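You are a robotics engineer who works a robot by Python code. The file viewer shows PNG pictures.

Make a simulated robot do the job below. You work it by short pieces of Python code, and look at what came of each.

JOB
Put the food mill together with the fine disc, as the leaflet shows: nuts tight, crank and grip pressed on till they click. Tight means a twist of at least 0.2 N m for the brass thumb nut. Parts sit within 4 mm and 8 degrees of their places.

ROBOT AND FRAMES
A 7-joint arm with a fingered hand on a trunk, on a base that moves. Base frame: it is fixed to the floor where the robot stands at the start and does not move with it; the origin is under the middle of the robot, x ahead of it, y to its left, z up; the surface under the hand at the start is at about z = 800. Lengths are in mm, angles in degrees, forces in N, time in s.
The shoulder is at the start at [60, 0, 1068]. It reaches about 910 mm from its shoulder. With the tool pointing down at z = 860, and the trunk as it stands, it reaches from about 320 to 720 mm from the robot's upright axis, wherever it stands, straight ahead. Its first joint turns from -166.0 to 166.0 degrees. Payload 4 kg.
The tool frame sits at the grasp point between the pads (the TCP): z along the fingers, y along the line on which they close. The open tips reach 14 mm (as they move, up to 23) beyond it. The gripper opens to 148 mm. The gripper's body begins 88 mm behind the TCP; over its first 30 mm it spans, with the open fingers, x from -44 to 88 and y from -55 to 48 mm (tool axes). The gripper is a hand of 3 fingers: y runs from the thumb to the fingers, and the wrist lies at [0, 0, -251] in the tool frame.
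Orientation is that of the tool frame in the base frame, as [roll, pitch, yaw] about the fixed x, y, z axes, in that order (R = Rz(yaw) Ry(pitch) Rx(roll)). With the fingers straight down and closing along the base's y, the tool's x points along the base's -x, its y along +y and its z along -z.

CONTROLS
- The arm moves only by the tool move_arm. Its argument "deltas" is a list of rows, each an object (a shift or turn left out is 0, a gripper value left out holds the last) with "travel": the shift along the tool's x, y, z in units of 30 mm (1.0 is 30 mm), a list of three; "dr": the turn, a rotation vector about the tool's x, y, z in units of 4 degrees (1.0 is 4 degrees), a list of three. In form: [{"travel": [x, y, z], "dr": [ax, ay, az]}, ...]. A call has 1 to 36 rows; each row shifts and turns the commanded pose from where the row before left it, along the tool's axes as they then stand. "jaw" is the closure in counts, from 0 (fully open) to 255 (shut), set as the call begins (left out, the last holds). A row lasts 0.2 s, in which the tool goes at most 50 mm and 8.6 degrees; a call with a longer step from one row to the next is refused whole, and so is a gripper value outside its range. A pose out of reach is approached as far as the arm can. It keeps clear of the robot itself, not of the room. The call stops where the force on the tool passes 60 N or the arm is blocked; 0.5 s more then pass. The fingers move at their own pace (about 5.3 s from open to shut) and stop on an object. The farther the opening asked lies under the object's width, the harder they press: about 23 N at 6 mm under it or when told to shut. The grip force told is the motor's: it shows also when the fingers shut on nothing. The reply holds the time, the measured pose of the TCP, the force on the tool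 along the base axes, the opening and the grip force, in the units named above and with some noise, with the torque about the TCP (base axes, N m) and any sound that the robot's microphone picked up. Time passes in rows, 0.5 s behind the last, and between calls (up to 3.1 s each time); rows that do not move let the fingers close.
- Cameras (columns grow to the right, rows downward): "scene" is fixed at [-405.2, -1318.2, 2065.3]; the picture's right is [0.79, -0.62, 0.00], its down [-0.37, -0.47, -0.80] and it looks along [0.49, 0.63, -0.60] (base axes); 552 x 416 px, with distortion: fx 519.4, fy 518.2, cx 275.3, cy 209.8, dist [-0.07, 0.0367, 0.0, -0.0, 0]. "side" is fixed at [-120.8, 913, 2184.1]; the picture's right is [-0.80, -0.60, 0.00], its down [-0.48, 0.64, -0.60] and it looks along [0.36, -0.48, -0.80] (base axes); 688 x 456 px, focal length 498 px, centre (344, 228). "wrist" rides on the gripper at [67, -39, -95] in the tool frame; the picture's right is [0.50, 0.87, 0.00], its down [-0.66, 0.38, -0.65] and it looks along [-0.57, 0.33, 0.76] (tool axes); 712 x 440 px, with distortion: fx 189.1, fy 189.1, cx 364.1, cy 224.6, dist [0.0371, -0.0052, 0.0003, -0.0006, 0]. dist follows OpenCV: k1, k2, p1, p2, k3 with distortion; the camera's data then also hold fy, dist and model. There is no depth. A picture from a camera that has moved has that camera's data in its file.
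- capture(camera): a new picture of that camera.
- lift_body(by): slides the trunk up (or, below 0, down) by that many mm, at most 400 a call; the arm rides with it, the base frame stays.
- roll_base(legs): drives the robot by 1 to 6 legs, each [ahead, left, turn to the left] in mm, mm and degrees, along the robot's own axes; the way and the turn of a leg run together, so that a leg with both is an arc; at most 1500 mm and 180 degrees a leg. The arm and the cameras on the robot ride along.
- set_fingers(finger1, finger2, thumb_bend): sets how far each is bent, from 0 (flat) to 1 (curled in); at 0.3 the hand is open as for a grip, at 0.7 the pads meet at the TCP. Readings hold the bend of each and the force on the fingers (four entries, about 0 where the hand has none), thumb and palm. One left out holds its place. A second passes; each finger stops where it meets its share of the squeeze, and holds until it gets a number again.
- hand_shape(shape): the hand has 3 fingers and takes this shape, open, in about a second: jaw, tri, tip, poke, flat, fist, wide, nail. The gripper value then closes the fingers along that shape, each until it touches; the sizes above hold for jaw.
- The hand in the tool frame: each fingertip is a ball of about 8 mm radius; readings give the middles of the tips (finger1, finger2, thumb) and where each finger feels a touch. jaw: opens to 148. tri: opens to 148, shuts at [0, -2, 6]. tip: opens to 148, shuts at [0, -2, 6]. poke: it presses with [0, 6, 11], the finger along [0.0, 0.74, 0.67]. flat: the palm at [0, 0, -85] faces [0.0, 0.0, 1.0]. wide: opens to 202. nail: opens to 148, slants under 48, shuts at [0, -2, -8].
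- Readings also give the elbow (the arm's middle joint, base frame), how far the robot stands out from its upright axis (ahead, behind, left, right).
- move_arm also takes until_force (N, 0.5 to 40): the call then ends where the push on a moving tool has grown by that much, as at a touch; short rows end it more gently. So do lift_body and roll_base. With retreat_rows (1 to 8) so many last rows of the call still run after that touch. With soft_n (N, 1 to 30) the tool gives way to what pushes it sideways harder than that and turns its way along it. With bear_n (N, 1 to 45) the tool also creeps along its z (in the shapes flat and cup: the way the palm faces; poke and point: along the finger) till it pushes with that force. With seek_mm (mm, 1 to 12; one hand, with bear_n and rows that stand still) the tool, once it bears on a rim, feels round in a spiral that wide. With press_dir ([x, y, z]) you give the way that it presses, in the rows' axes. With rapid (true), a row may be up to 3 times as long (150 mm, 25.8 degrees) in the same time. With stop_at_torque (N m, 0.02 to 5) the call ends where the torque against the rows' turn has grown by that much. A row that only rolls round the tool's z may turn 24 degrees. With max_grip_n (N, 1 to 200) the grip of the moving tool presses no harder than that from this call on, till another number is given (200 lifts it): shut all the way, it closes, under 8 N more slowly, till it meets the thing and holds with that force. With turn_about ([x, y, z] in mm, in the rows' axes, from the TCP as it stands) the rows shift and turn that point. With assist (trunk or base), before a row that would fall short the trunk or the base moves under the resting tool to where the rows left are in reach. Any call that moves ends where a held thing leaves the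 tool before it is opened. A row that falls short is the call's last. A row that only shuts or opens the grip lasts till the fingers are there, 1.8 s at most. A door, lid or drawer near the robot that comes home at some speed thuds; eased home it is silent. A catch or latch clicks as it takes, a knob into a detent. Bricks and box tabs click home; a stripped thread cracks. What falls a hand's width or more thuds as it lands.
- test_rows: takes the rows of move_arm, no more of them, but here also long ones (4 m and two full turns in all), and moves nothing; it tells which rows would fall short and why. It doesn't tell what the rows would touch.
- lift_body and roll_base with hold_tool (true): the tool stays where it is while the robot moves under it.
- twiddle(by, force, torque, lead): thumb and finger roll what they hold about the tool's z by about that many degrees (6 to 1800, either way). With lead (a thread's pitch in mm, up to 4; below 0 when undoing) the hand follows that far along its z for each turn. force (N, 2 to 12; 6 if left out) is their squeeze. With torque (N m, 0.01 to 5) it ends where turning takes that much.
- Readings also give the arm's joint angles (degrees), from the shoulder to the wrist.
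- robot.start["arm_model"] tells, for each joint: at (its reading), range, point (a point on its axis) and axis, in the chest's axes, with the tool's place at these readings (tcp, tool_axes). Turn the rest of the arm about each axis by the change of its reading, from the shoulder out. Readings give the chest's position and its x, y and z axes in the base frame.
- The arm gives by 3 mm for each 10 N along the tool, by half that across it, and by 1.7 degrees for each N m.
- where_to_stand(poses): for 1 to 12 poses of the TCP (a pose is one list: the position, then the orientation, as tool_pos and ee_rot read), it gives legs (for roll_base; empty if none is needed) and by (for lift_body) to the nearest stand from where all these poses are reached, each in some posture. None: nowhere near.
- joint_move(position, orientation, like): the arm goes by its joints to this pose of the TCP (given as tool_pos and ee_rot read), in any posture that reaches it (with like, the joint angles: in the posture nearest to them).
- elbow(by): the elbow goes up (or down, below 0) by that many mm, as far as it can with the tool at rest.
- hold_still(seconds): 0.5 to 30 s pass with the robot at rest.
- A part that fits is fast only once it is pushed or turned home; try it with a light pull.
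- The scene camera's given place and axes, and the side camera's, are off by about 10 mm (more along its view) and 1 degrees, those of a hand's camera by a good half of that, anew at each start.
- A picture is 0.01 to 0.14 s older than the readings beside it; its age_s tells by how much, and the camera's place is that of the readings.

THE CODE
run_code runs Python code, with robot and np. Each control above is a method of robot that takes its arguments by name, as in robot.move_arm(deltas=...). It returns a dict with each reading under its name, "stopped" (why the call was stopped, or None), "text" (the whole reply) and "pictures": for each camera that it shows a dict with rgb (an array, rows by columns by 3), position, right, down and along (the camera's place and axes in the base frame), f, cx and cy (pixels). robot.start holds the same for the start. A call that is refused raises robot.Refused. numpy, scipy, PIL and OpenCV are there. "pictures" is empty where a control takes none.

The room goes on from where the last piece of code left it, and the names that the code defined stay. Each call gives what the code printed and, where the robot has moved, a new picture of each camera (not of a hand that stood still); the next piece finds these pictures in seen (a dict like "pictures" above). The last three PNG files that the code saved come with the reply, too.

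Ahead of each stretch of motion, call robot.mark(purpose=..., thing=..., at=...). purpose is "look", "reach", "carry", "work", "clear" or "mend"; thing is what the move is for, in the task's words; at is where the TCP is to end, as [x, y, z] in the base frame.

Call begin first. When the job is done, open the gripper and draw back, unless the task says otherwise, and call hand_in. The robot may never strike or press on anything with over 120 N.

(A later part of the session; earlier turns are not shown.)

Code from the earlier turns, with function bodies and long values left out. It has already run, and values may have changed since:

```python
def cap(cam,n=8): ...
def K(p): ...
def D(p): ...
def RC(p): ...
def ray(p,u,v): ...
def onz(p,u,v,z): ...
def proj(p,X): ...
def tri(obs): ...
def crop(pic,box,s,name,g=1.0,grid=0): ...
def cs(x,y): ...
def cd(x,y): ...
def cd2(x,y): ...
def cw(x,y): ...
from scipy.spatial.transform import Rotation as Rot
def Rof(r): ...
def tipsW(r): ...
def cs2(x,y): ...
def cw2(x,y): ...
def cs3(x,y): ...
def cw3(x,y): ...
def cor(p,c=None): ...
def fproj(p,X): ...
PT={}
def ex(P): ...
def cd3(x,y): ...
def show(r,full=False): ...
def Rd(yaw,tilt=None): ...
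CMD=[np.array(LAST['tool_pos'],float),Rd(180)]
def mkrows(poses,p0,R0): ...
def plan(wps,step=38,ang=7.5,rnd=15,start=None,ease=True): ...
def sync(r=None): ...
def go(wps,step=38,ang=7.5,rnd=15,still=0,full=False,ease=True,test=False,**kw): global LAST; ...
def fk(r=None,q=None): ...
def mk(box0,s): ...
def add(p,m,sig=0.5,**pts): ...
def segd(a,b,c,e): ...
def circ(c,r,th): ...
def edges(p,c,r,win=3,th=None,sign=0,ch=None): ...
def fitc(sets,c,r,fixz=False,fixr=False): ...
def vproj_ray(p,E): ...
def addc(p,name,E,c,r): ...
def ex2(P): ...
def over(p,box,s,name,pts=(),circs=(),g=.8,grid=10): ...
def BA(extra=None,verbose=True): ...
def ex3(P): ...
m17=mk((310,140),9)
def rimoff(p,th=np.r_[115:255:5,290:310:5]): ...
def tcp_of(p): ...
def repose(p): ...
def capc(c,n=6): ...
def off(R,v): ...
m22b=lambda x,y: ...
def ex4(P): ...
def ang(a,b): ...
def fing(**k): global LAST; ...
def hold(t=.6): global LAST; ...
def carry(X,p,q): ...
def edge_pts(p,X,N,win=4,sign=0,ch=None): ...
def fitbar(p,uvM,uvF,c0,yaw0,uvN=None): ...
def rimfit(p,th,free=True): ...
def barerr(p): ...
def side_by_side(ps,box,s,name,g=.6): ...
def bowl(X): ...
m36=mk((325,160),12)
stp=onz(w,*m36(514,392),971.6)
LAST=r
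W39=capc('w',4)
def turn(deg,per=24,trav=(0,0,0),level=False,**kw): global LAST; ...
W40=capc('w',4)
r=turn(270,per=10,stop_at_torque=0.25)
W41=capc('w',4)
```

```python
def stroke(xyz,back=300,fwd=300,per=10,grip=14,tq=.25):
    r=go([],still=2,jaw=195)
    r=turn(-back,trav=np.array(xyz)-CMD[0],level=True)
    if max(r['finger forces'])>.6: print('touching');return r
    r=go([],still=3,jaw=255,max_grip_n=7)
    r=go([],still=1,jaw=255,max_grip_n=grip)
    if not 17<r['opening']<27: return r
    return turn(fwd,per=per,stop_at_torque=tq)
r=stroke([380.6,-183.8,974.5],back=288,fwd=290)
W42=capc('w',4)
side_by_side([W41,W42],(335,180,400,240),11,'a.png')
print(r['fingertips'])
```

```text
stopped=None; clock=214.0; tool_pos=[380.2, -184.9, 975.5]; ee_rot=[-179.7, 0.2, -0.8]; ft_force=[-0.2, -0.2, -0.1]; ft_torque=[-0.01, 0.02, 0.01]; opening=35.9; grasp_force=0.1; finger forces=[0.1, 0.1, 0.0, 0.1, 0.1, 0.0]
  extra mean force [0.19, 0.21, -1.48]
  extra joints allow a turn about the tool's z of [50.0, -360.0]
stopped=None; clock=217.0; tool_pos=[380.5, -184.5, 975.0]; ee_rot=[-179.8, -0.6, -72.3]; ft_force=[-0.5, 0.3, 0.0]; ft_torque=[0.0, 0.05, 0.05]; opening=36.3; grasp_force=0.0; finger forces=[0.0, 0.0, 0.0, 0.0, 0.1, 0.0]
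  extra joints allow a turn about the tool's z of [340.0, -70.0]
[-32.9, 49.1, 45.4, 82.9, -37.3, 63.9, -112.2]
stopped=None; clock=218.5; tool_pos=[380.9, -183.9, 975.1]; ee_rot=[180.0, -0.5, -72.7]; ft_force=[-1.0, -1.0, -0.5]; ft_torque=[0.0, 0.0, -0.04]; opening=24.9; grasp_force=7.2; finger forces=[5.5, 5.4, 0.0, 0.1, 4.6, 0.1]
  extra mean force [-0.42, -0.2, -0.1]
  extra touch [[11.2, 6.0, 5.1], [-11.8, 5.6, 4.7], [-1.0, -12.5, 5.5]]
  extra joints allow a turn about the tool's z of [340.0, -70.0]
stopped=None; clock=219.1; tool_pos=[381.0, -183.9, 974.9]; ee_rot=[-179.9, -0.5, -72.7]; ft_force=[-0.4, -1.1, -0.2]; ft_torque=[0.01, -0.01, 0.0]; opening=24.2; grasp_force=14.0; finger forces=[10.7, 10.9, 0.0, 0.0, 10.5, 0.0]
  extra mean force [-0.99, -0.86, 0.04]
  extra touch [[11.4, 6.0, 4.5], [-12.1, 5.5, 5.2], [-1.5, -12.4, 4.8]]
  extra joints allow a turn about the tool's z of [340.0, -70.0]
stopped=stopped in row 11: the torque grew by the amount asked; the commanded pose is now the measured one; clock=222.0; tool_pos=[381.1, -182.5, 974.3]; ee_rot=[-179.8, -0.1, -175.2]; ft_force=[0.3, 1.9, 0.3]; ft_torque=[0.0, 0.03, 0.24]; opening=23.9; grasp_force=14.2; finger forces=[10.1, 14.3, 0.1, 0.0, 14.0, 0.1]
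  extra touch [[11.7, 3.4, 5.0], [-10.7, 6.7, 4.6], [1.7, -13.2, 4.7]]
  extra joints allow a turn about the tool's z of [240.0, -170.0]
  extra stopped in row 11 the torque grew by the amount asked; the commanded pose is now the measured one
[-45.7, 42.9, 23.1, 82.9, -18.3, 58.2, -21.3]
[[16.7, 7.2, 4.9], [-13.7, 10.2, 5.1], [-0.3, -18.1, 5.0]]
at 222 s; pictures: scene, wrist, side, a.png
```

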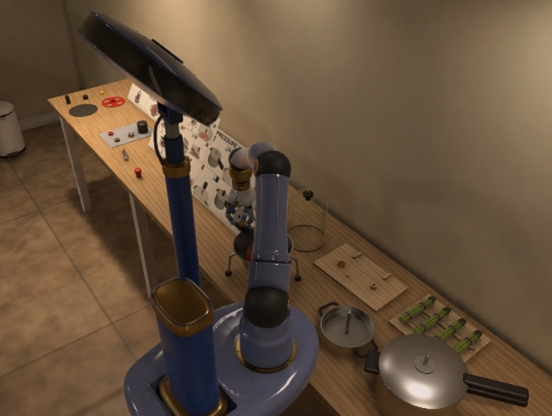

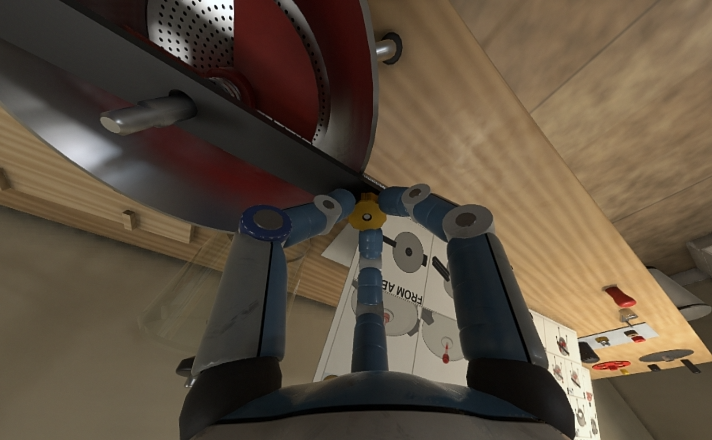

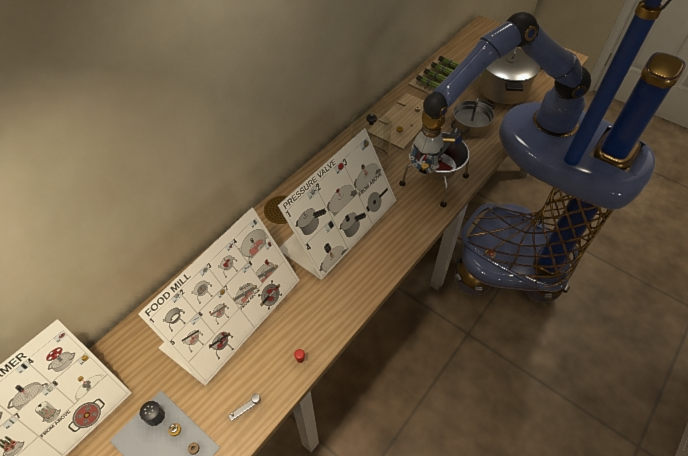

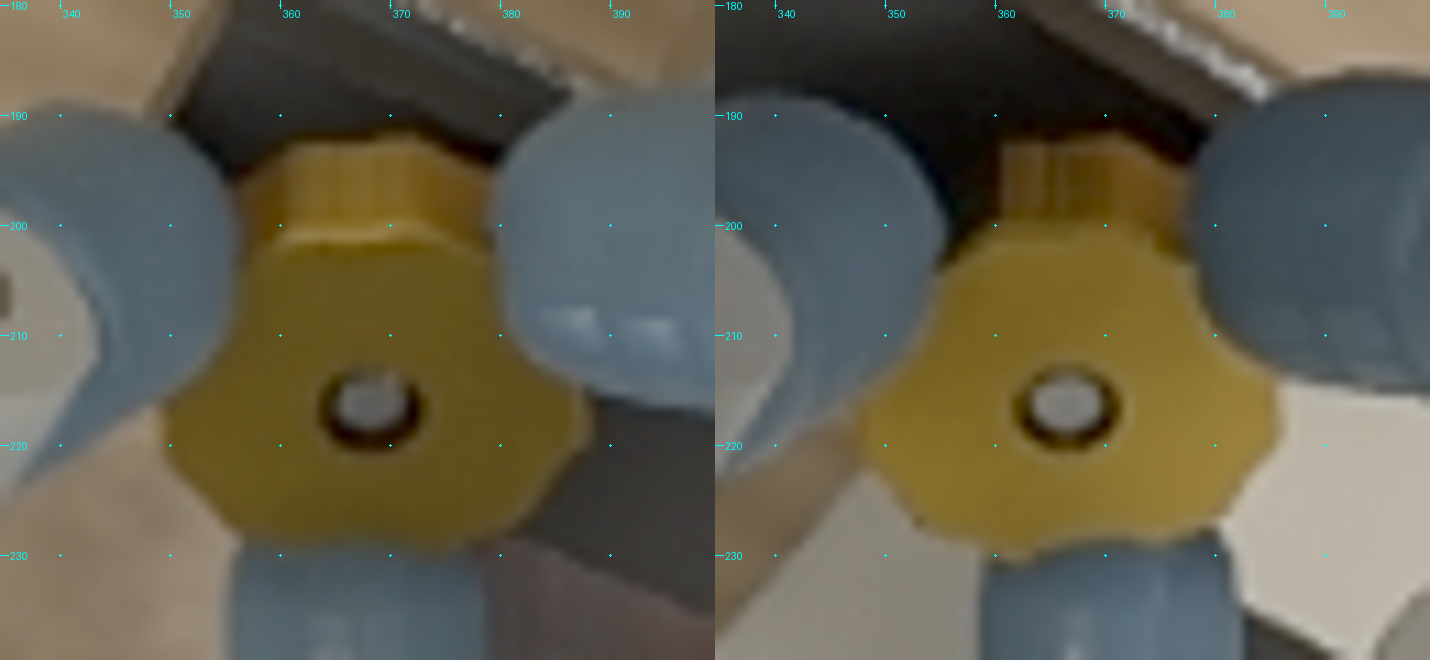

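```python
r=turn(10,per=1.5,stop_at_torque=0.08)
print(r['fingertips'])
```

```text
stopped=stopped in row 6: the torque grew by the amount asked; the commanded pose is now the measured one; clock=224.5; tool_pos=[381.6, -182.3, 974.2]; ee_rot=[-179.9, -0.3, 178.2]; ft_force=[0.0, 1.4, -0.3]; ft_torque=[0.01, 0.05, 0.34]; opening=23.7; grasp_force=13.5; finger forces=[10.6, 13.5, 0.0, 0.0, 15.1, 0.0]
  extra touch [[9.0, 7.0, 5.5], [-10.5, 6.4, 5.2], [1.2, -13.6, 5.3]]
  extra joints allow a turn about the tool's z of [230.0, -180.0]
  extra stopped in row 6 the torque grew by the amount asked; the commanded pose is now the measured one
[-46.5, 42.7, 21.7, 82.8, -17.0, 58.0, -15.8]
[[15.4, 10.4, 4.8], [-13.7, 10.2, 5.1], [-0.1, -19.7, 4.8]]
at 225 s; pictures: scene, wrist, side
```

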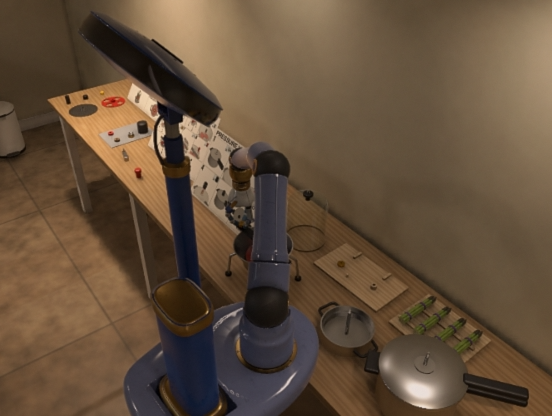

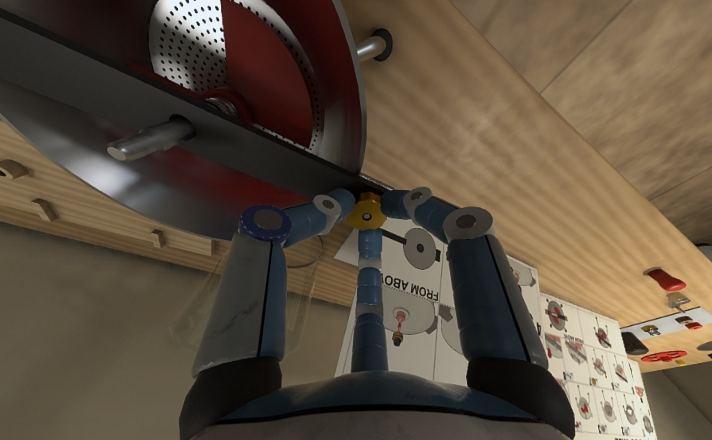

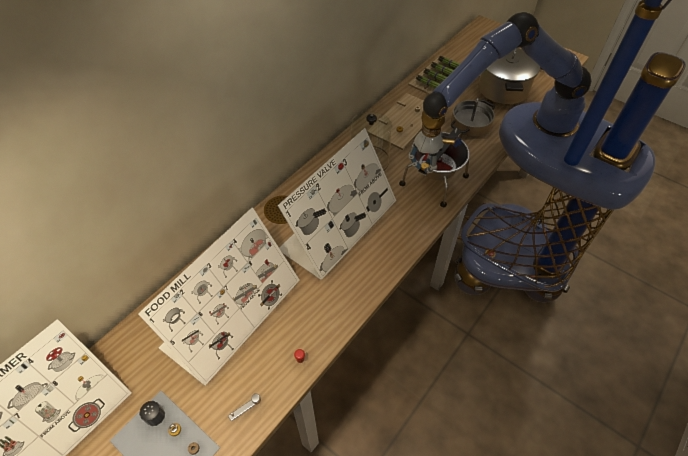

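```python
robot.mark(purpose='clear',thing='brass thumb nut',at=[381,-183,1035])
r=go([],still=2,jaw=190)
n2=PT['nut2']
robot.mark(purpose='reach',thing='second brass thumb nut',at=[n2[0],n2[1],828.5])
sync()
r=go([([383,-185,1050],Rd(180)),([570,-400,1035],Rd(205)),([n2[0]-4,n2[1],930],Rd(210)),[n2[0],n2[1],855]],step=34,rnd=20,full=True)
W43=capc('w')
over(W43,(310,140,430,250),9,'a.png',[n2],[[*n2,13.8]],g=.7)
```

```text
stopped=None; clock=225.9; tool_pos=[381.5, -182.4, 974.2]; ee_rot=[-179.8, -0.2, 177.6]; ft_force=[0.1, 0.4, -0.3]; ft_torque=[-0.01, -0.02, 0.06]; opening=39.3; grasp_force=0.1; finger forces=[0.0, 0.0, 0.0, 0.0, 0.1, 0.0]
  extra mean force [-0.09, 0.31, 0.21]
  extra joints allow a turn about the tool's z of [230.0, -180.0]
stopped=None; clock=230.1; tool_pos=[630.8, -429.4, 854.4]; ee_rot=[180.0, -0.1, -149.8]; ft_force=[0.7, -0.5, -0.1]; ft_torque=[0.03, 0.0, 0.03]; opening=38.5; grasp_force=0.1; finger forces=[0.0, 0.1, 0.1, 0.0, 0.1, 0.0]; fingertips=[[23.3, 14.5, 5.9], [-23.1, 12.9, 6.3], [0.0, -26.5, 5.7]]; joint angles=[-10.3, 57.6, 21.2, 78.5, -24.1, 48.4, -81.1]; elbow=[415.4, -583.1, 1294.9]; robot x, y, heading=[62.2, -650.9, 0.6]; chest position=[60.9, -652.4, 1143.6]; trunk travel left (down, up)=[-579.0, 11.0]; bend=[0.6, 0.6, 0.59]
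  extra joints allow a turn about the tool's z of [300.0, -110.0]
at 230 s; pictures: scene, wrist, side, a.png
```

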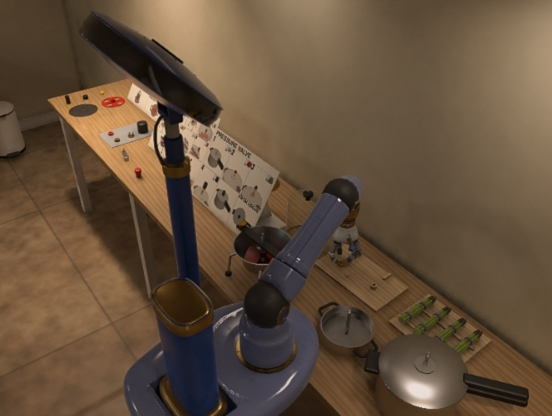

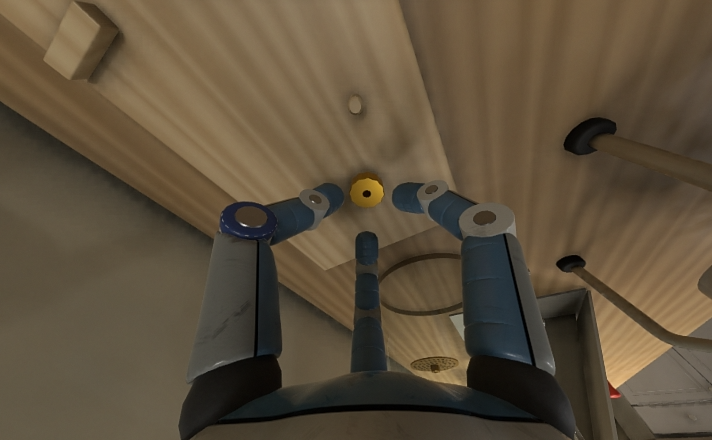

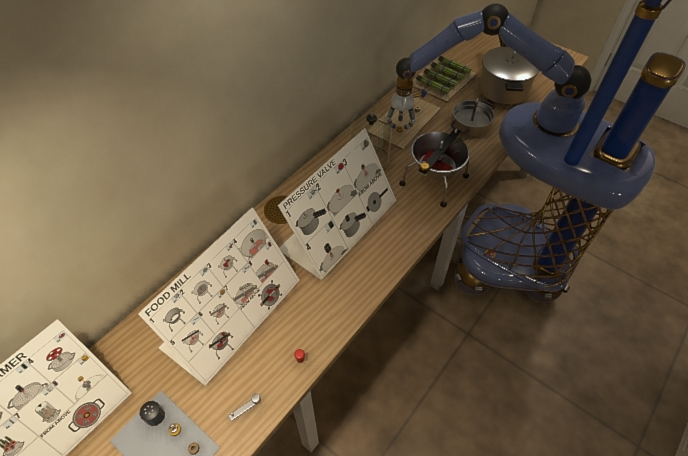

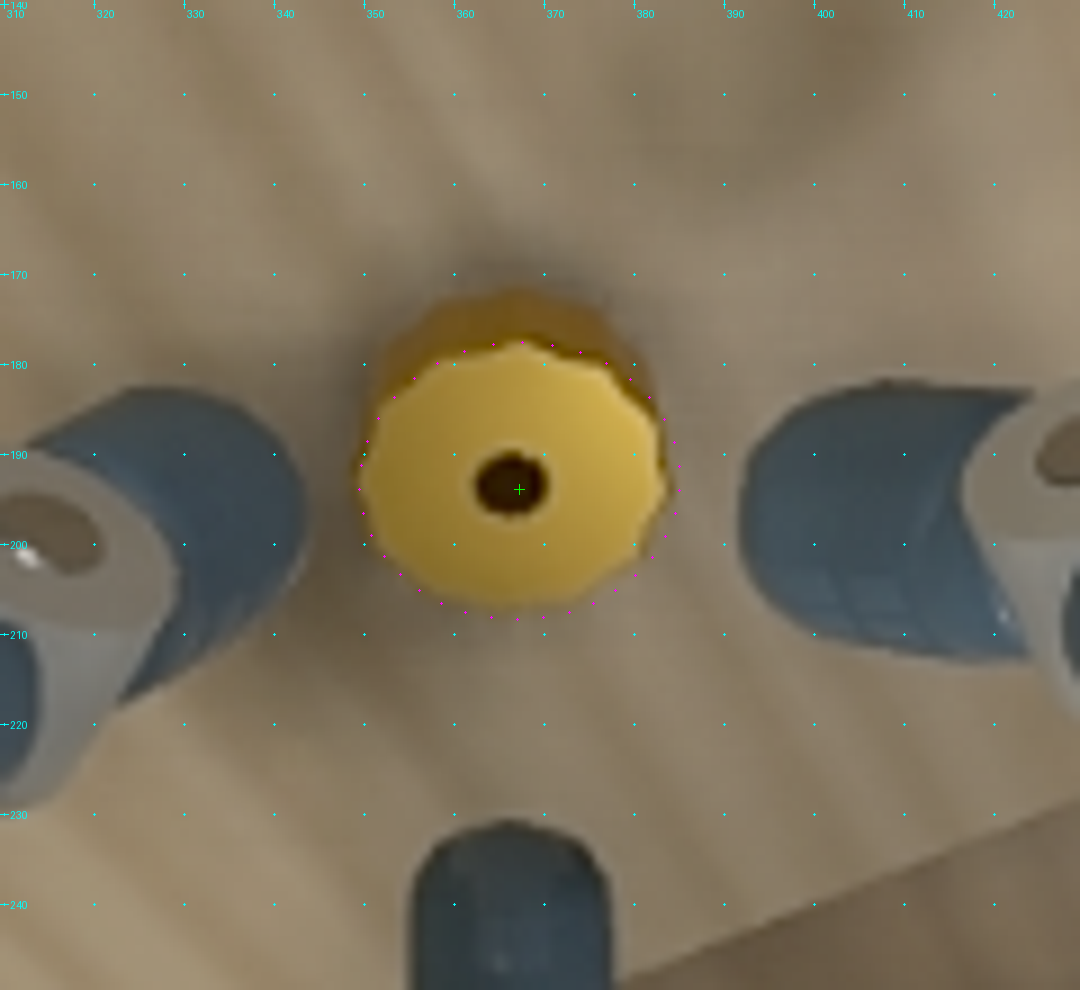

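```python
nn=onz(cor(W43),*m17(512,484),826.2);print(nn)
def soft(): CMD[0]=(CMD[0]+LAST['tool_pos'])/2;CMD[1]=Rot.from_matrix([Rof(LAST),CMD[1]]).mean().as_matrix()
soft()
r=go([([nn[0],nn[1],845],Rd(210)),[nn[0],nn[1],828.6]],step=9,rnd=3,until_force=2.5)
ok=not r['stopped'] and max(r['finger forces'])<.5 and r['tool_pos'][2]<830
if ok:
    r=go([],still=4,jaw=255,max_grip_n=6,full=True)
    W44=capc('w',4)
    sR=PT['studRtop']
    if 18<r['opening']<28 and min(np.array(r['finger forces'])[[0,1,4]])>1.5:
        robot.mark(purpose='carry',thing='second brass thumb nut',at=[sR[0],sR[1],978])
        r=go([CMD[0]+[0,0,20]],step=10,jaw=255,max_grip_n=10)
        if r['opening']>15 and not r['stopped']:
            r=go([([600,-428,1015],Rd(238)),([sR[0]+10,sR[1],1040],Rd(270)),[sR[0],sR[1],1010]],step=34,rnd=20,full=True)
W45=capc('w')
over(W45,(325,160,410,245),12,'a.png',[sR if ok else n2,W45['t']-[0,0,2]],[[*(W45['t']-[0,0,2]),13.6]],g=.6)
```

```text
[ 629.49 -431.43  826.2 ]
stopped=None; clock=231.7; tool_pos=[630.2, -433.3, 829.0]; ee_rot=[-179.9, 0.0, -149.8]; ft_force=[0.3, -0.5, 0.2]; ft_torque=[0.0, 0.05, 0.02]; opening=38.5; grasp_force=0.1; finger forces=[0.0, 0.0, 0.1, 0.1, 0.0, 0.0]
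  extra joints allow a turn about the tool's z of [300.0, -110.0]
stopped=None; clock=233.4; tool_pos=[630.2, -433.2, 829.0]; ee_rot=[-179.9, 0.0, -149.8]; ft_force=[0.0, -0.6, -0.6]; ft_torque=[0.01, 0.02, -0.02]; opening=21.6; grasp_force=6.0; finger forces=[5.5, 6.5, 0.1, 0.0, 5.4, 0.0]; fingertips=[[17.4, 9.9, 5.8], [-15.6, 9.1, 5.9], [0.6, -18.1, 4.7]]; joint angles=[-10.5, 60.2, 20.3, 78.5, -24.9, 45.7, -80.9]; elbow=[421.1, -580.8, 1282.1]; robot x, y, heading=[62.2, -650.9, 0.6]; chest position=[60.8, -652.5, 1143.6]; trunk travel left (down, up)=[-579.0, 11.0]; bend=[0.64, 0.64, 0.64]
  extra mean force [0.08, 0.0, 0.25]
  extra touch [[11.1, 8.3, 6.0], [-11.0, 6.0, 6.6], [-1.3, -12.1, 5.4]]
  extra joints allow a turn about the tool's z of [300.0, -110.0]
stopped=None; clock=234.2; tool_pos=[630.8, -431.3, 848.1]; ee_rot=[-179.9, 0.0, -150.0]; ft_force=[0.4, -0.7, 0.3]; ft_torque=[-0.01, -0.01, 0.02]; opening=20.7; grasp_force=10.3; finger forces=[8.9, 10.1, 0.0, 0.0, 8.1, 0.0]
  extra touch [[10.9, 7.5, 6.7], [-12.1, 5.9, 6.2], [-1.0, -12.5, 5.8]]
  extra joints allow a turn about the tool's z of [300.0, -110.0]
stopped=None; clock=237.5; tool_pos=[385.9, -410.2, 1008.6]; ee_rot=[-179.9, 0.3, -89.7]; ft_force=[-0.5, -0.2, -0.6]; ft_torque=[-0.01, 0.02, -0.02]; opening=21.4; grasp_force=9.9; finger forces=[9.2, 10.5, 0.0, 0.1, 8.6, 0.0]; fingertips=[[17.4, 9.9, 5.8], [-15.6, 9.1, 5.9], [0.0, -17.1, 5.0]]; joint angles=[1.8, 17.5, 49.5, 123.6, -18.2, 46.1, -120.7]; elbow=[244.8, -628.0, 1457.8]; robot x, y, heading=[62.2, -650.9, 0.6]; chest position=[60.6, -652.4, 1143.6]; trunk travel left (down, up)=[-579.0, 11.0]; bend=[0.64, 0.64, 0.64]
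  extra touch [[10.8, 9.6, 5.8], [-11.7, 6.7, 5.7], [-0.8, -11.6, 5.4]]
  extra joints allow a turn about the tool's z of [310.0, -90.0]
at 237 s; pictures: scene, wrist, side, a.png
```

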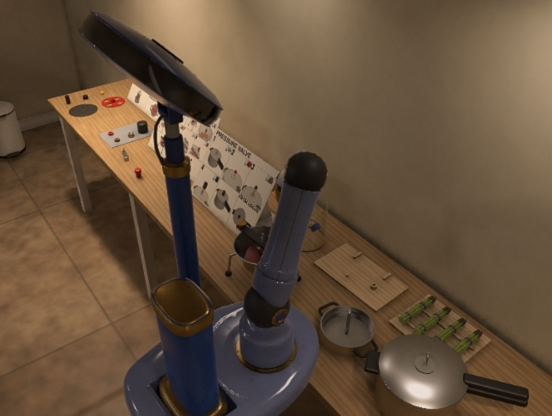

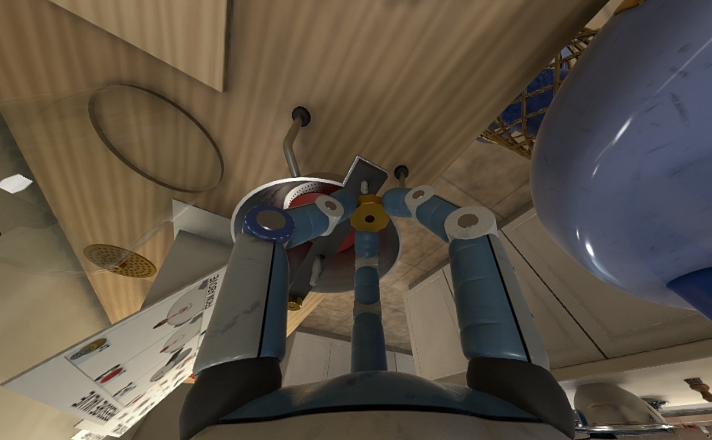

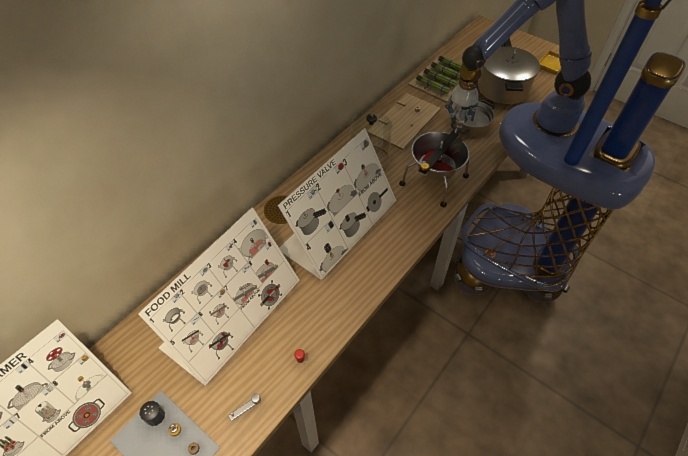

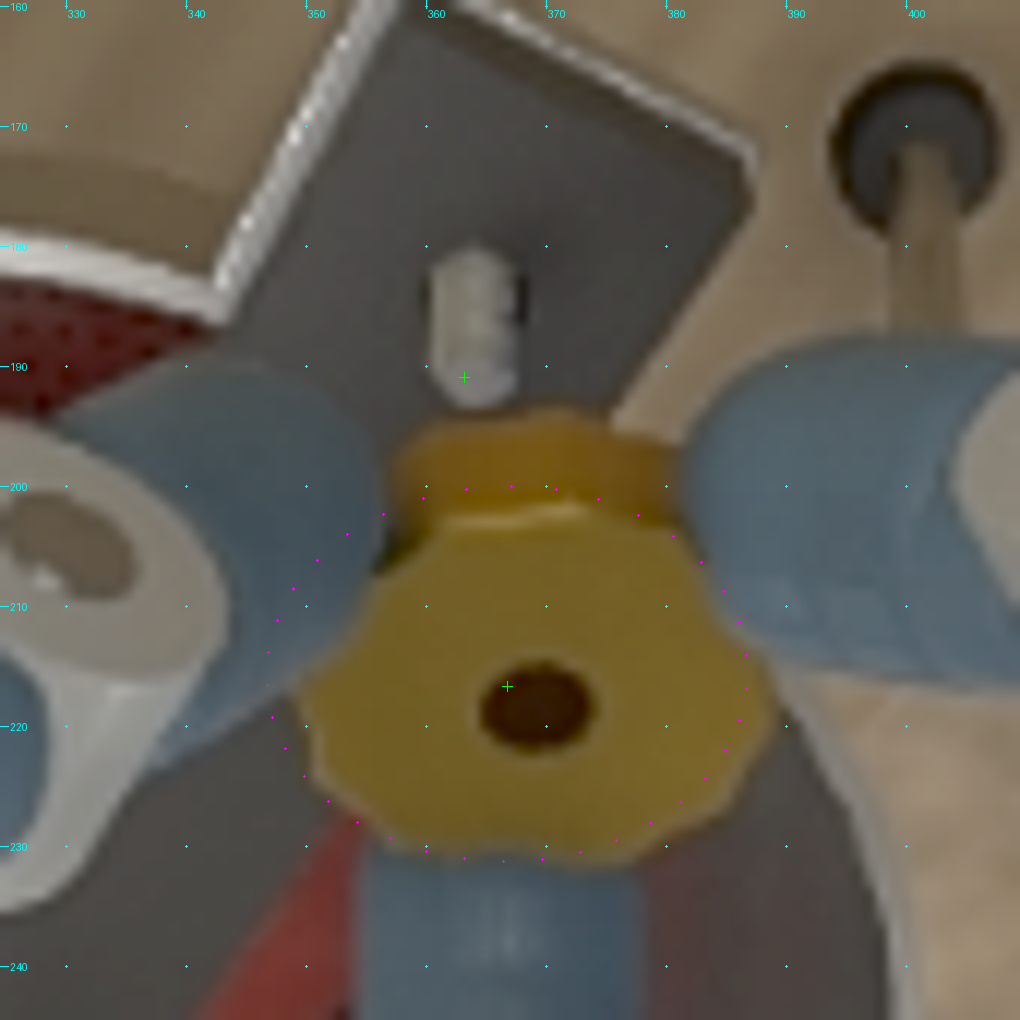

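```python
w=cor(W45)
stp=onz(w,*m36(475,383),971.6);nh=onz(w,*m36(538,708),W45['t'][2]-2.0);print(stp,nh)
dlt=(stp-nh)[:2]+np.array([-.25,.43]);print(dlt,'cmd',CMD[0])
tg=W45['t'][:2]+dlt
CMD[0]=(CMD[0]+LAST['tool_pos'])/2
r=go([[*tg,996],[*tg,975]],step=3,rnd=0,ease=False,until_force=2.5)
W46=capc('w',4);print(tg)
over(W46,(325,160,410,245),12,'a.png',[stp,carry(nh,W45,W46)],[[*carry(nh,W45,W46),13.6]],g=.6)
```

```text
[ 386.69 -408.09  971.6 ] [ 383.58 -409.77 1006.6 ]
[2.87 2.11] cmd [ 387.51 -408.1  1010.  ]
stopped=stopped in row 12: the force on the tool changed by as much as was asked; the commanded pose now lies on the row's line, as far along as the tool got; clock=240.5; tool_pos=[388.2, -407.8, 978.5]; ee_rot=[180.0, 0.4, -89.8]; ft_force=[1.2, 1.6, -0.6]; ft_torque=[0.02, 0.01, -0.04]; opening=21.5; grasp_force=9.8; finger forces=[9.1, 11.6, 0.0, 0.0, 8.1, 0.1]
  extra touch [[10.2, 8.8, 6.4], [-12.7, 5.7, 6.0], [-1.9, -11.6, 5.0]]
  extra joints allow a turn about the tool's z of [360.0, -90.0]
  extra stopped in row 12 the force on the tool changed by as much as was asked; the commanded pose now lies on the row's line, as far along as the tool got
[ 388.77 -408.09]
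at 241 s; pictures: scene, wrist, side, a.png
```

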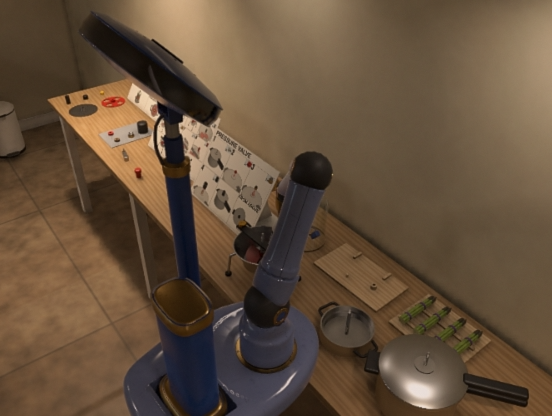

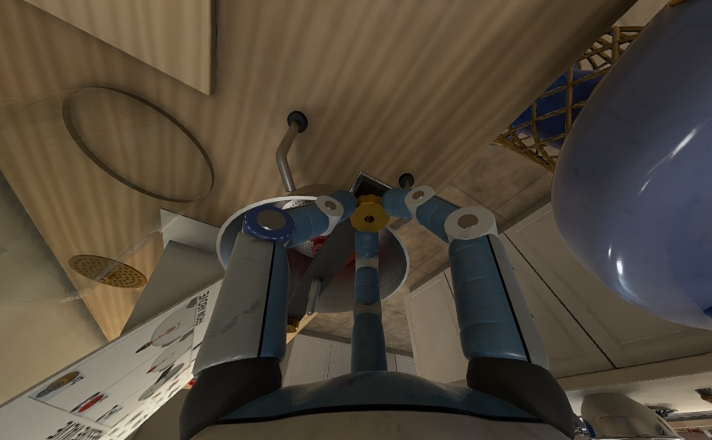

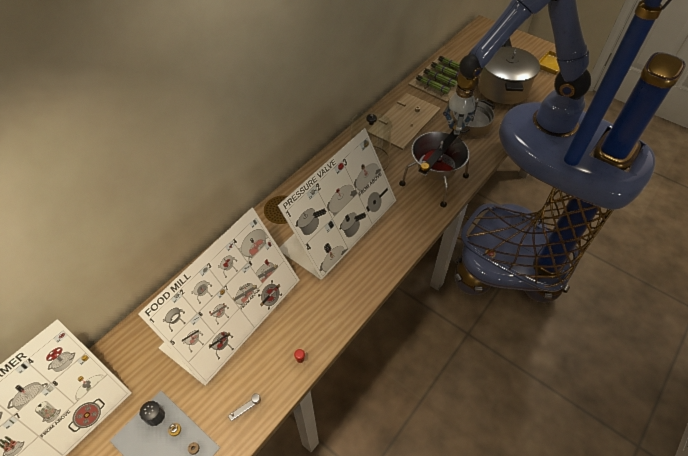

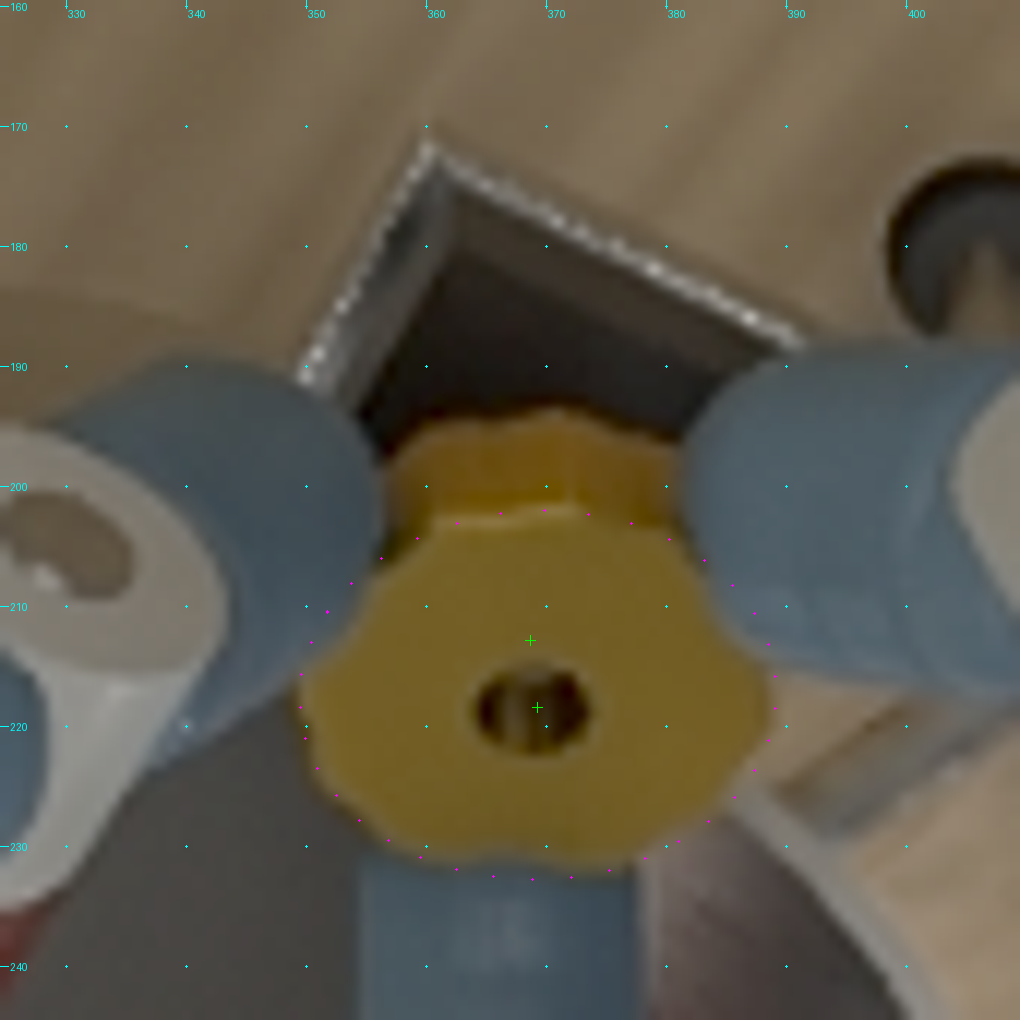

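```python
robot.mark(purpose='work',thing='second brass thumb nut',at=[387,-407.8,974.5])
SR=np.array([387.0,-407.7])
ta=W46['Rt'].T@(np.array([386.6,-407.5,W46['t'][2]])-W46['t']);print(ta)
rows=[{'dr':[0,0,a/4]} for a in [6,12,15]+[18]*14+[12]]
r=robot.move_arm(deltas=rows,turn_about=[ta[0],ta[1],0],bear_n=2.5,stop_at_torque=0.2);LAST=r;show(r,1);sync()
W47=capc('w',4)
over(W47,(325,160,410,245),12,'a.png',[stp,carry(nh,W45,W47)],[[*carry(nh,W45,W47),13.6]],g=.6)
```

```text
[-0.31  1.6   0.  ]
stopped=None; clock=244.6; tool_pos=[387.3, -405.4, 976.8]; ee_rot=[-179.7, 0.0, -27.3]; ft_force=[-0.3, 0.2, 1.0]; ft_torque=[-0.01, 0.01, 0.05]; opening=21.0; grasp_force=10.2; finger forces=[9.5, 10.5, 0.1, 0.1, 7.2, 0.0]; fingertips=[[15.7, 9.5, 6.1], [-15.6, 9.1, 5.9], [-0.5, -17.2, 6.4]]; joint angles=[-55.1, 16.9, -14.5, 124.7, 6.9, 38.9, 153.5]; elbow=[202.8, -550.2, 1456.5]; robot x, y, heading=[62.2, -650.9, 0.6]; chest position=[60.6, -652.5, 1143.6]; trunk travel left (down, up)=[-579.0, 11.0]; bend=[0.64, 0.65, 0.64]
  extra touch [[11.3, 9.5, 6.3], [-12.2, 6.7, 6.0], [-0.9, -11.6, 5.2]]
  extra joints allow a turn about the tool's z of [70.0, -360.0]
at 245 s; pictures: scene, wrist, side, a.png
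```

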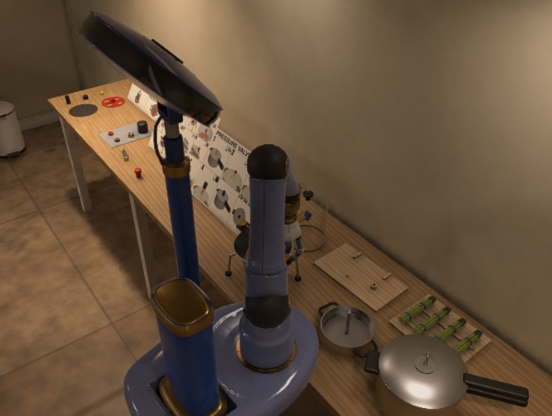

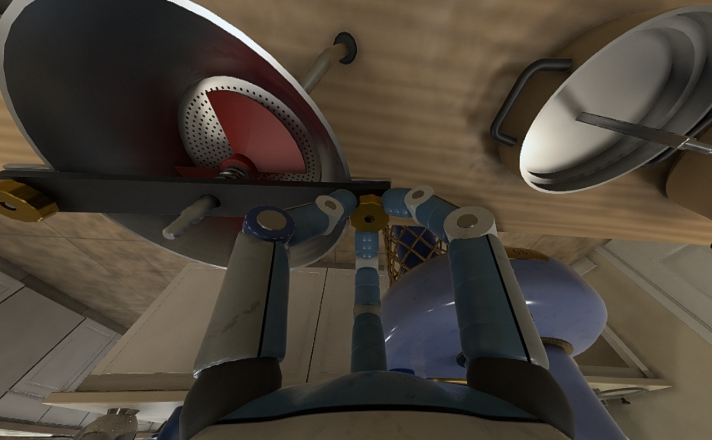

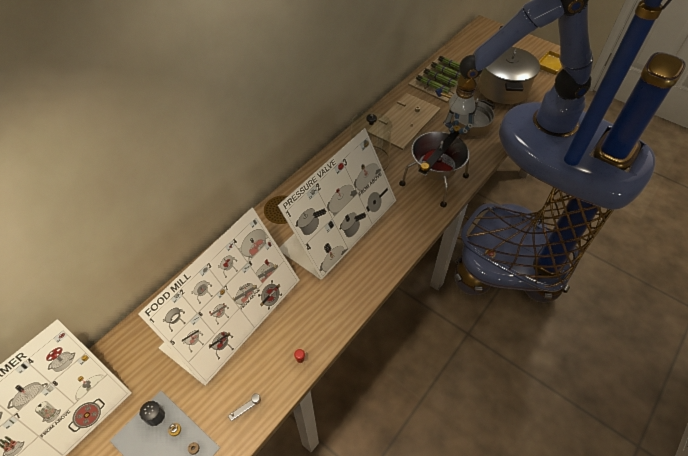

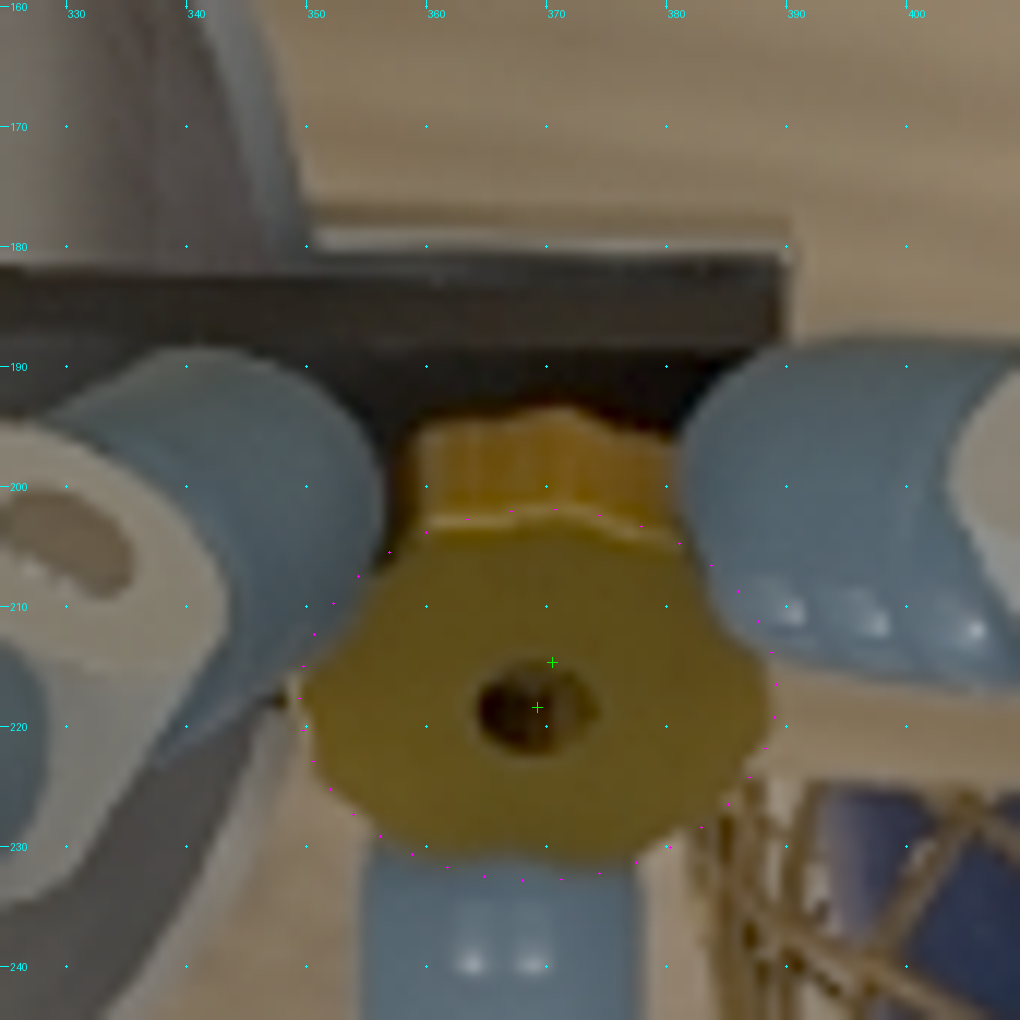

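```python
def screw(deg,per,tq):
    global LAST
    n=int(np.ceil(deg/per));a=np.array([.5]+[1]*(n-1)+[.5]);a=a/a.sum()*deg
    r=robot.move_arm(deltas=[{'dr':[0,0,x/4],'travel':[0,0,0]} for x in a],stop_at_torque=tq);LAST=r;show(r);print(r['joint angles']);sync();return r
def stroke(xyz,back,fwd,per,grip,tq):
    import io,contextlib
    with contextlib.redirect_stdout(io.StringIO()):
        r=go([],still=2,jaw=195)
        r=turn(-back,trav=np.array(xyz)-CMD[0],level=True)
    if max(r['finger forces'])>.6 or r['stopped']: print('touching');show(r);return None
    r=go([],still=3,jaw=255,max_grip_n=7)
    if not 17<r['opening']<27: return None
    if grip>7: r=go([],still=1,jaw=255,max_grip_n=grip)
    return screw(fwd,per,tq)
for z in (976.5,975.7,975.0):
    r=stroke([387,-407.2,z],330,330,20,7,.15)
    if r is None or r['stopped']: break
W48=capc('w',4)
side_by_side([W47,W48],(335,170,400,240),11,'a.png')
```

```text
stopped=None; clock=250.8; tool_pos=[387.5, -408.6, 975.8]; ee_rot=[179.8, -0.2, -56.6]; ft_force=[-0.7, 0.4, 0.1]; ft_torque=[-0.03, 0.0, -0.01]; opening=22.5; grasp_force=5.0; finger forces=[4.2, 4.7, 0.0, 0.0, 4.7, 0.0]
  extra mean force [-0.02, 0.29, 0.2]
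  extra touch [[9.4, 6.4, 5.7], [-11.1, 8.0, 6.1], [0.8, -13.7, 6.6]]
  extra joints allow a turn about the tool's z of [360.0, -60.0]
stopped=None; clock=254.8; tool_pos=[388.0, -408.4, 975.6]; ee_rot=[179.9, 0.0, -26.9]; ft_force=[-0.2, 0.0, 0.2]; ft_torque=[-0.02, -0.03, 0.04]; opening=21.0; grasp_force=4.8; finger forces=[4.8, 5.2, 0.0, 0.1, 5.1, 0.0]
  extra touch [[11.1, 6.2, 6.3], [-11.2, 7.4, 7.7], [-0.3, -13.8, 6.6]]
  extra joints allow a turn about the tool's z of [70.0, -360.0]
[-54.8, 17.1, -14.4, 124.7, 6.8, 39.0, 153.0]
stopped=None; clock=261.2; tool_pos=[387.9, -407.3, 975.6]; ee_rot=[-179.9, -0.1, -56.2]; ft_force=[-0.5, -0.1, 0.3]; ft_torque=[-0.05, -0.02, 0.0]; opening=20.7; grasp_force=4.5; finger forces=[4.8, 4.1, 0.0, 0.1, 5.2, 0.0]
  extra mean force [0.41, -0.41, 0.33]
  extra touch [[11.9, 6.1, 6.5], [-12.0, 6.2, 5.2], [-0.2, -12.5, 5.9]]
  extra joints allow a turn about the tool's z of [360.0, -60.0]
stopped=None; clock=265.2; tool_pos=[387.6, -407.6, 975.0]; ee_rot=[180.0, 0.0, -26.4]; ft_force=[-0.8, 0.4, -0.3]; ft_torque=[0.01, 0.01, 0.05]; opening=21.2; grasp_force=4.9; finger forces=[5.8, 5.0, 0.0, 0.1, 6.0, 0.1]
  extra touch [[11.9, 6.0, 5.9], [-11.9, 6.3, 5.2], [0.3, -12.1, 5.4]]
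  extra joints allow a turn about the tool's z of [70.0, -360.0]
[-55.1, 17.2, -14.3, 124.8, 6.7, 38.8, 152.9]
stopped=None; clock=271.6; tool_pos=[386.1, -407.3, 975.5]; ee_rot=[-179.9, 0.0, -55.9]; ft_force=[0.6, -0.3, -0.5]; ft_torque=[0.0, -0.01, 0.01]; opening=22.6; grasp_force=5.0; finger forces=[5.3, 4.2, 0.1, 0.0, 4.7, 0.1]
  extra mean force [-0.18, -0.2, 0.11]
  extra touch [[12.1, 6.1, 5.9], [-9.6, 4.8, 6.0], [-0.9, -14.6, 6.3]]
  extra joints allow a turn about the tool's z of [360.0, -60.0]
stopped=None; clock=275.7; tool_pos=[385.2, -407.0, 974.1]; ee_rot=[-179.9, 0.1, -26.2]; ft_force=[0.1, -0.8, -0.3]; ft_torque=[-0.01, -0.01, 0.01]; opening=21.0; grasp_force=4.8; finger forces=[6.4, 6.2, 0.0, 0.1, 6.1, 0.0]
  extra touch [[13.0, 5.8, 6.1], [-9.9, 6.2, 6.6], [-1.4, -13.3, 6.1]]
  extra joints allow a turn about the tool's z of [70.0, -360.0]
[-55.0, 17.0, -14.3, 125.0, 6.7, 38.7, 152.6]
at 276 s; pictures: scene, wrist, side, a.png
```

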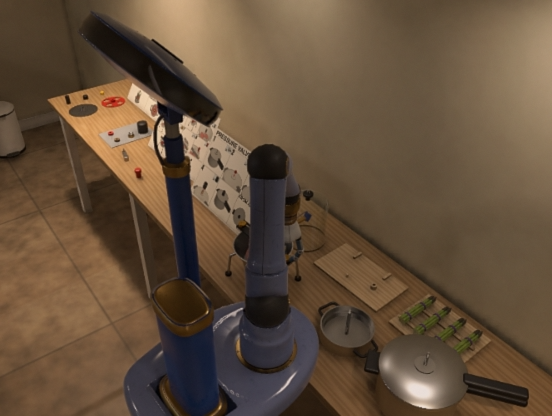

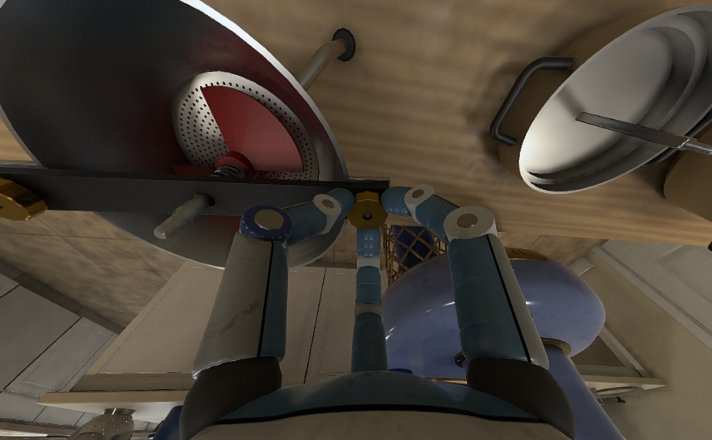

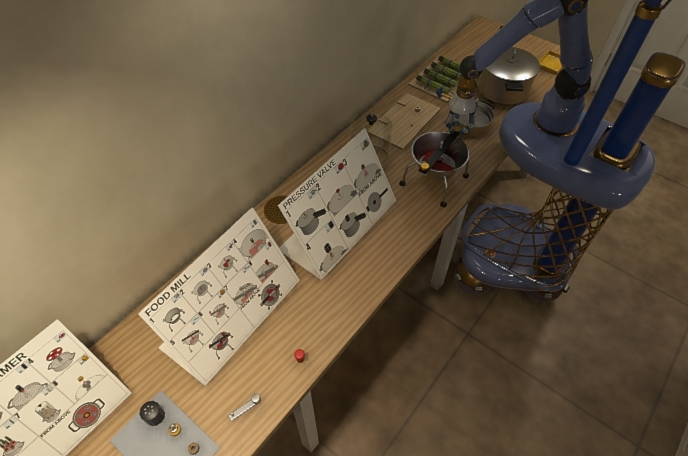

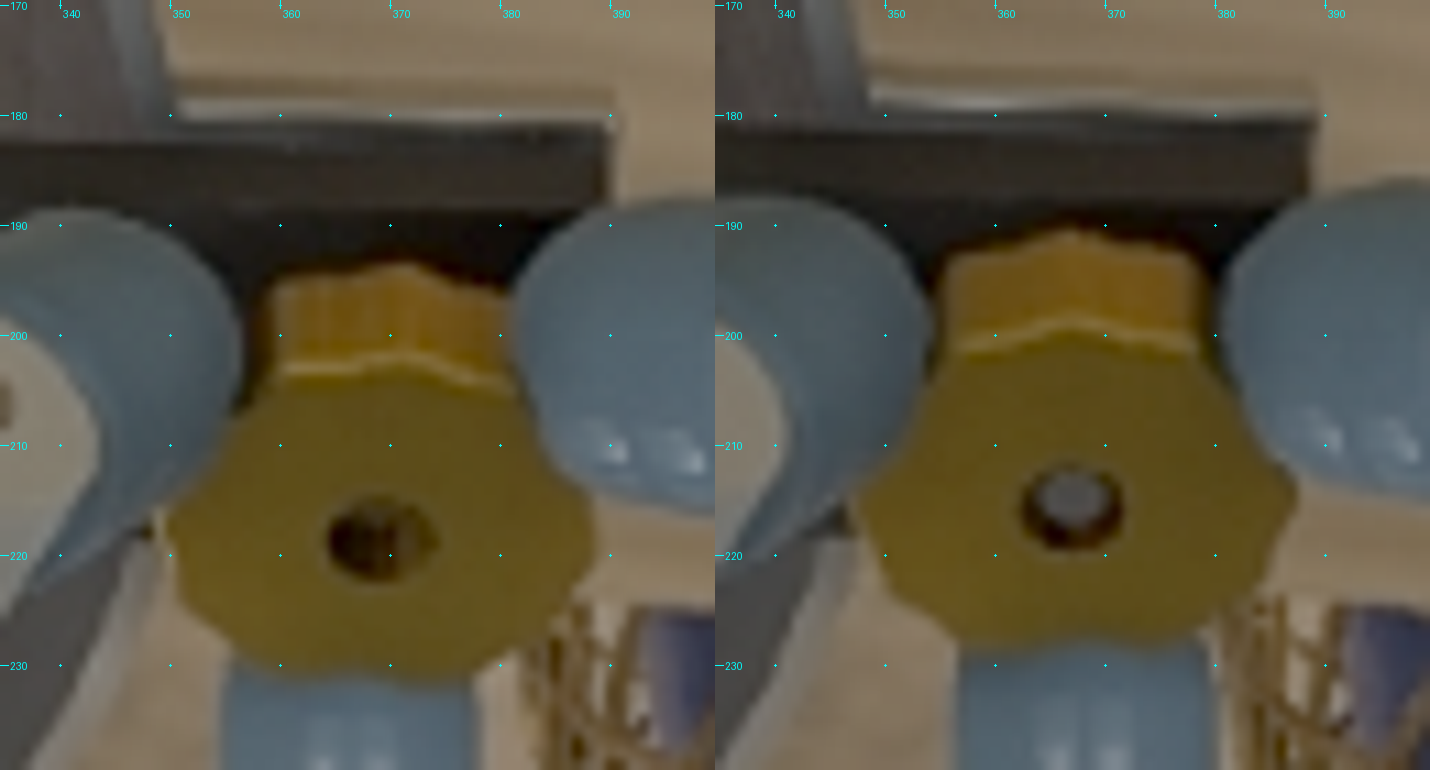

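```python
stp=onz(cor(W48),335+(1074-715)/11-.5,170+498/11-.5,971.4);print(stp)
r=stroke([(stp[0]+386)/2,(stp[1]-407.2)/2,974.5],325,325,10,14,.30)
W49=capc('w',4)
side_by_side([W48,W49],(335,170,400,240),11,'a.png')
```

```text
[ 386.38 -407.18  971.4 ]
stopped=None; clock=281.9; tool_pos=[386.7, -405.9, 976.0]; ee_rot=[179.9, -0.5, -60.8]; ft_force=[0.4, -2.2, -0.6]; ft_torque=[-0.03, 0.0, -0.02]; opening=21.7; grasp_force=4.7; finger forces=[5.4, 4.3, 0.0, 0.1, 4.0, 0.0]
  extra mean force [0.03, -0.48, 0.18]
  extra touch [[11.7, 6.9, 6.2], [-10.3, 6.3, 5.7], [-0.9, -12.8, 5.5]]
  extra joints allow a turn about the tool's z of [360.0, -60.0]
stopped=None; clock=282.3; tool_pos=[386.9, -405.9, 975.9]; ee_rot=[179.9, -0.5, -60.8]; ft_force=[0.5, -1.4, 0.3]; ft_torque=[-0.02, 0.0, -0.01]; opening=21.7; grasp_force=10.0; finger forces=[8.2, 7.5, 0.0, 0.0, 6.8, 0.0]
  extra mean force [0.31, -1.1, 0.09]
  extra touch [[11.0, 6.9, 6.6], [-11.2, 7.4, 6.2], [-0.3, -12.8, 5.3]]
  extra joints allow a turn about the tool's z of [360.0, -60.0]
stopped=stopped in row 29: the torque grew by the amount asked; the commanded pose is now the measured one; clock=289.2; tool_pos=[386.7, -406.6, 975.1]; ee_rot=[-180.0, 0.2, 33.2]; ft_force=[1.2, -2.8, 0.5]; ft_torque=[0.01, 0.0, 0.28]; opening=20.7; grasp_force=13.6; finger forces=[10.0, 14.7, 0.0, 0.0, 14.8, 0.0]
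  extra touch [[8.0, 8.9, 6.3], [-10.9, 6.7, 5.7], [1.0, -13.7, 5.2]]
  extra joints allow a turn about the tool's z of [130.0, -330.0]
  extra stopped in row 29 the torque grew by the amount asked; the commanded pose is now the measured one
[-44.5, 16.8, -2.6, 124.5, 1.3, 38.8, 98.1]
at 289 s; pictures: scene, wrist, side, a.png
```

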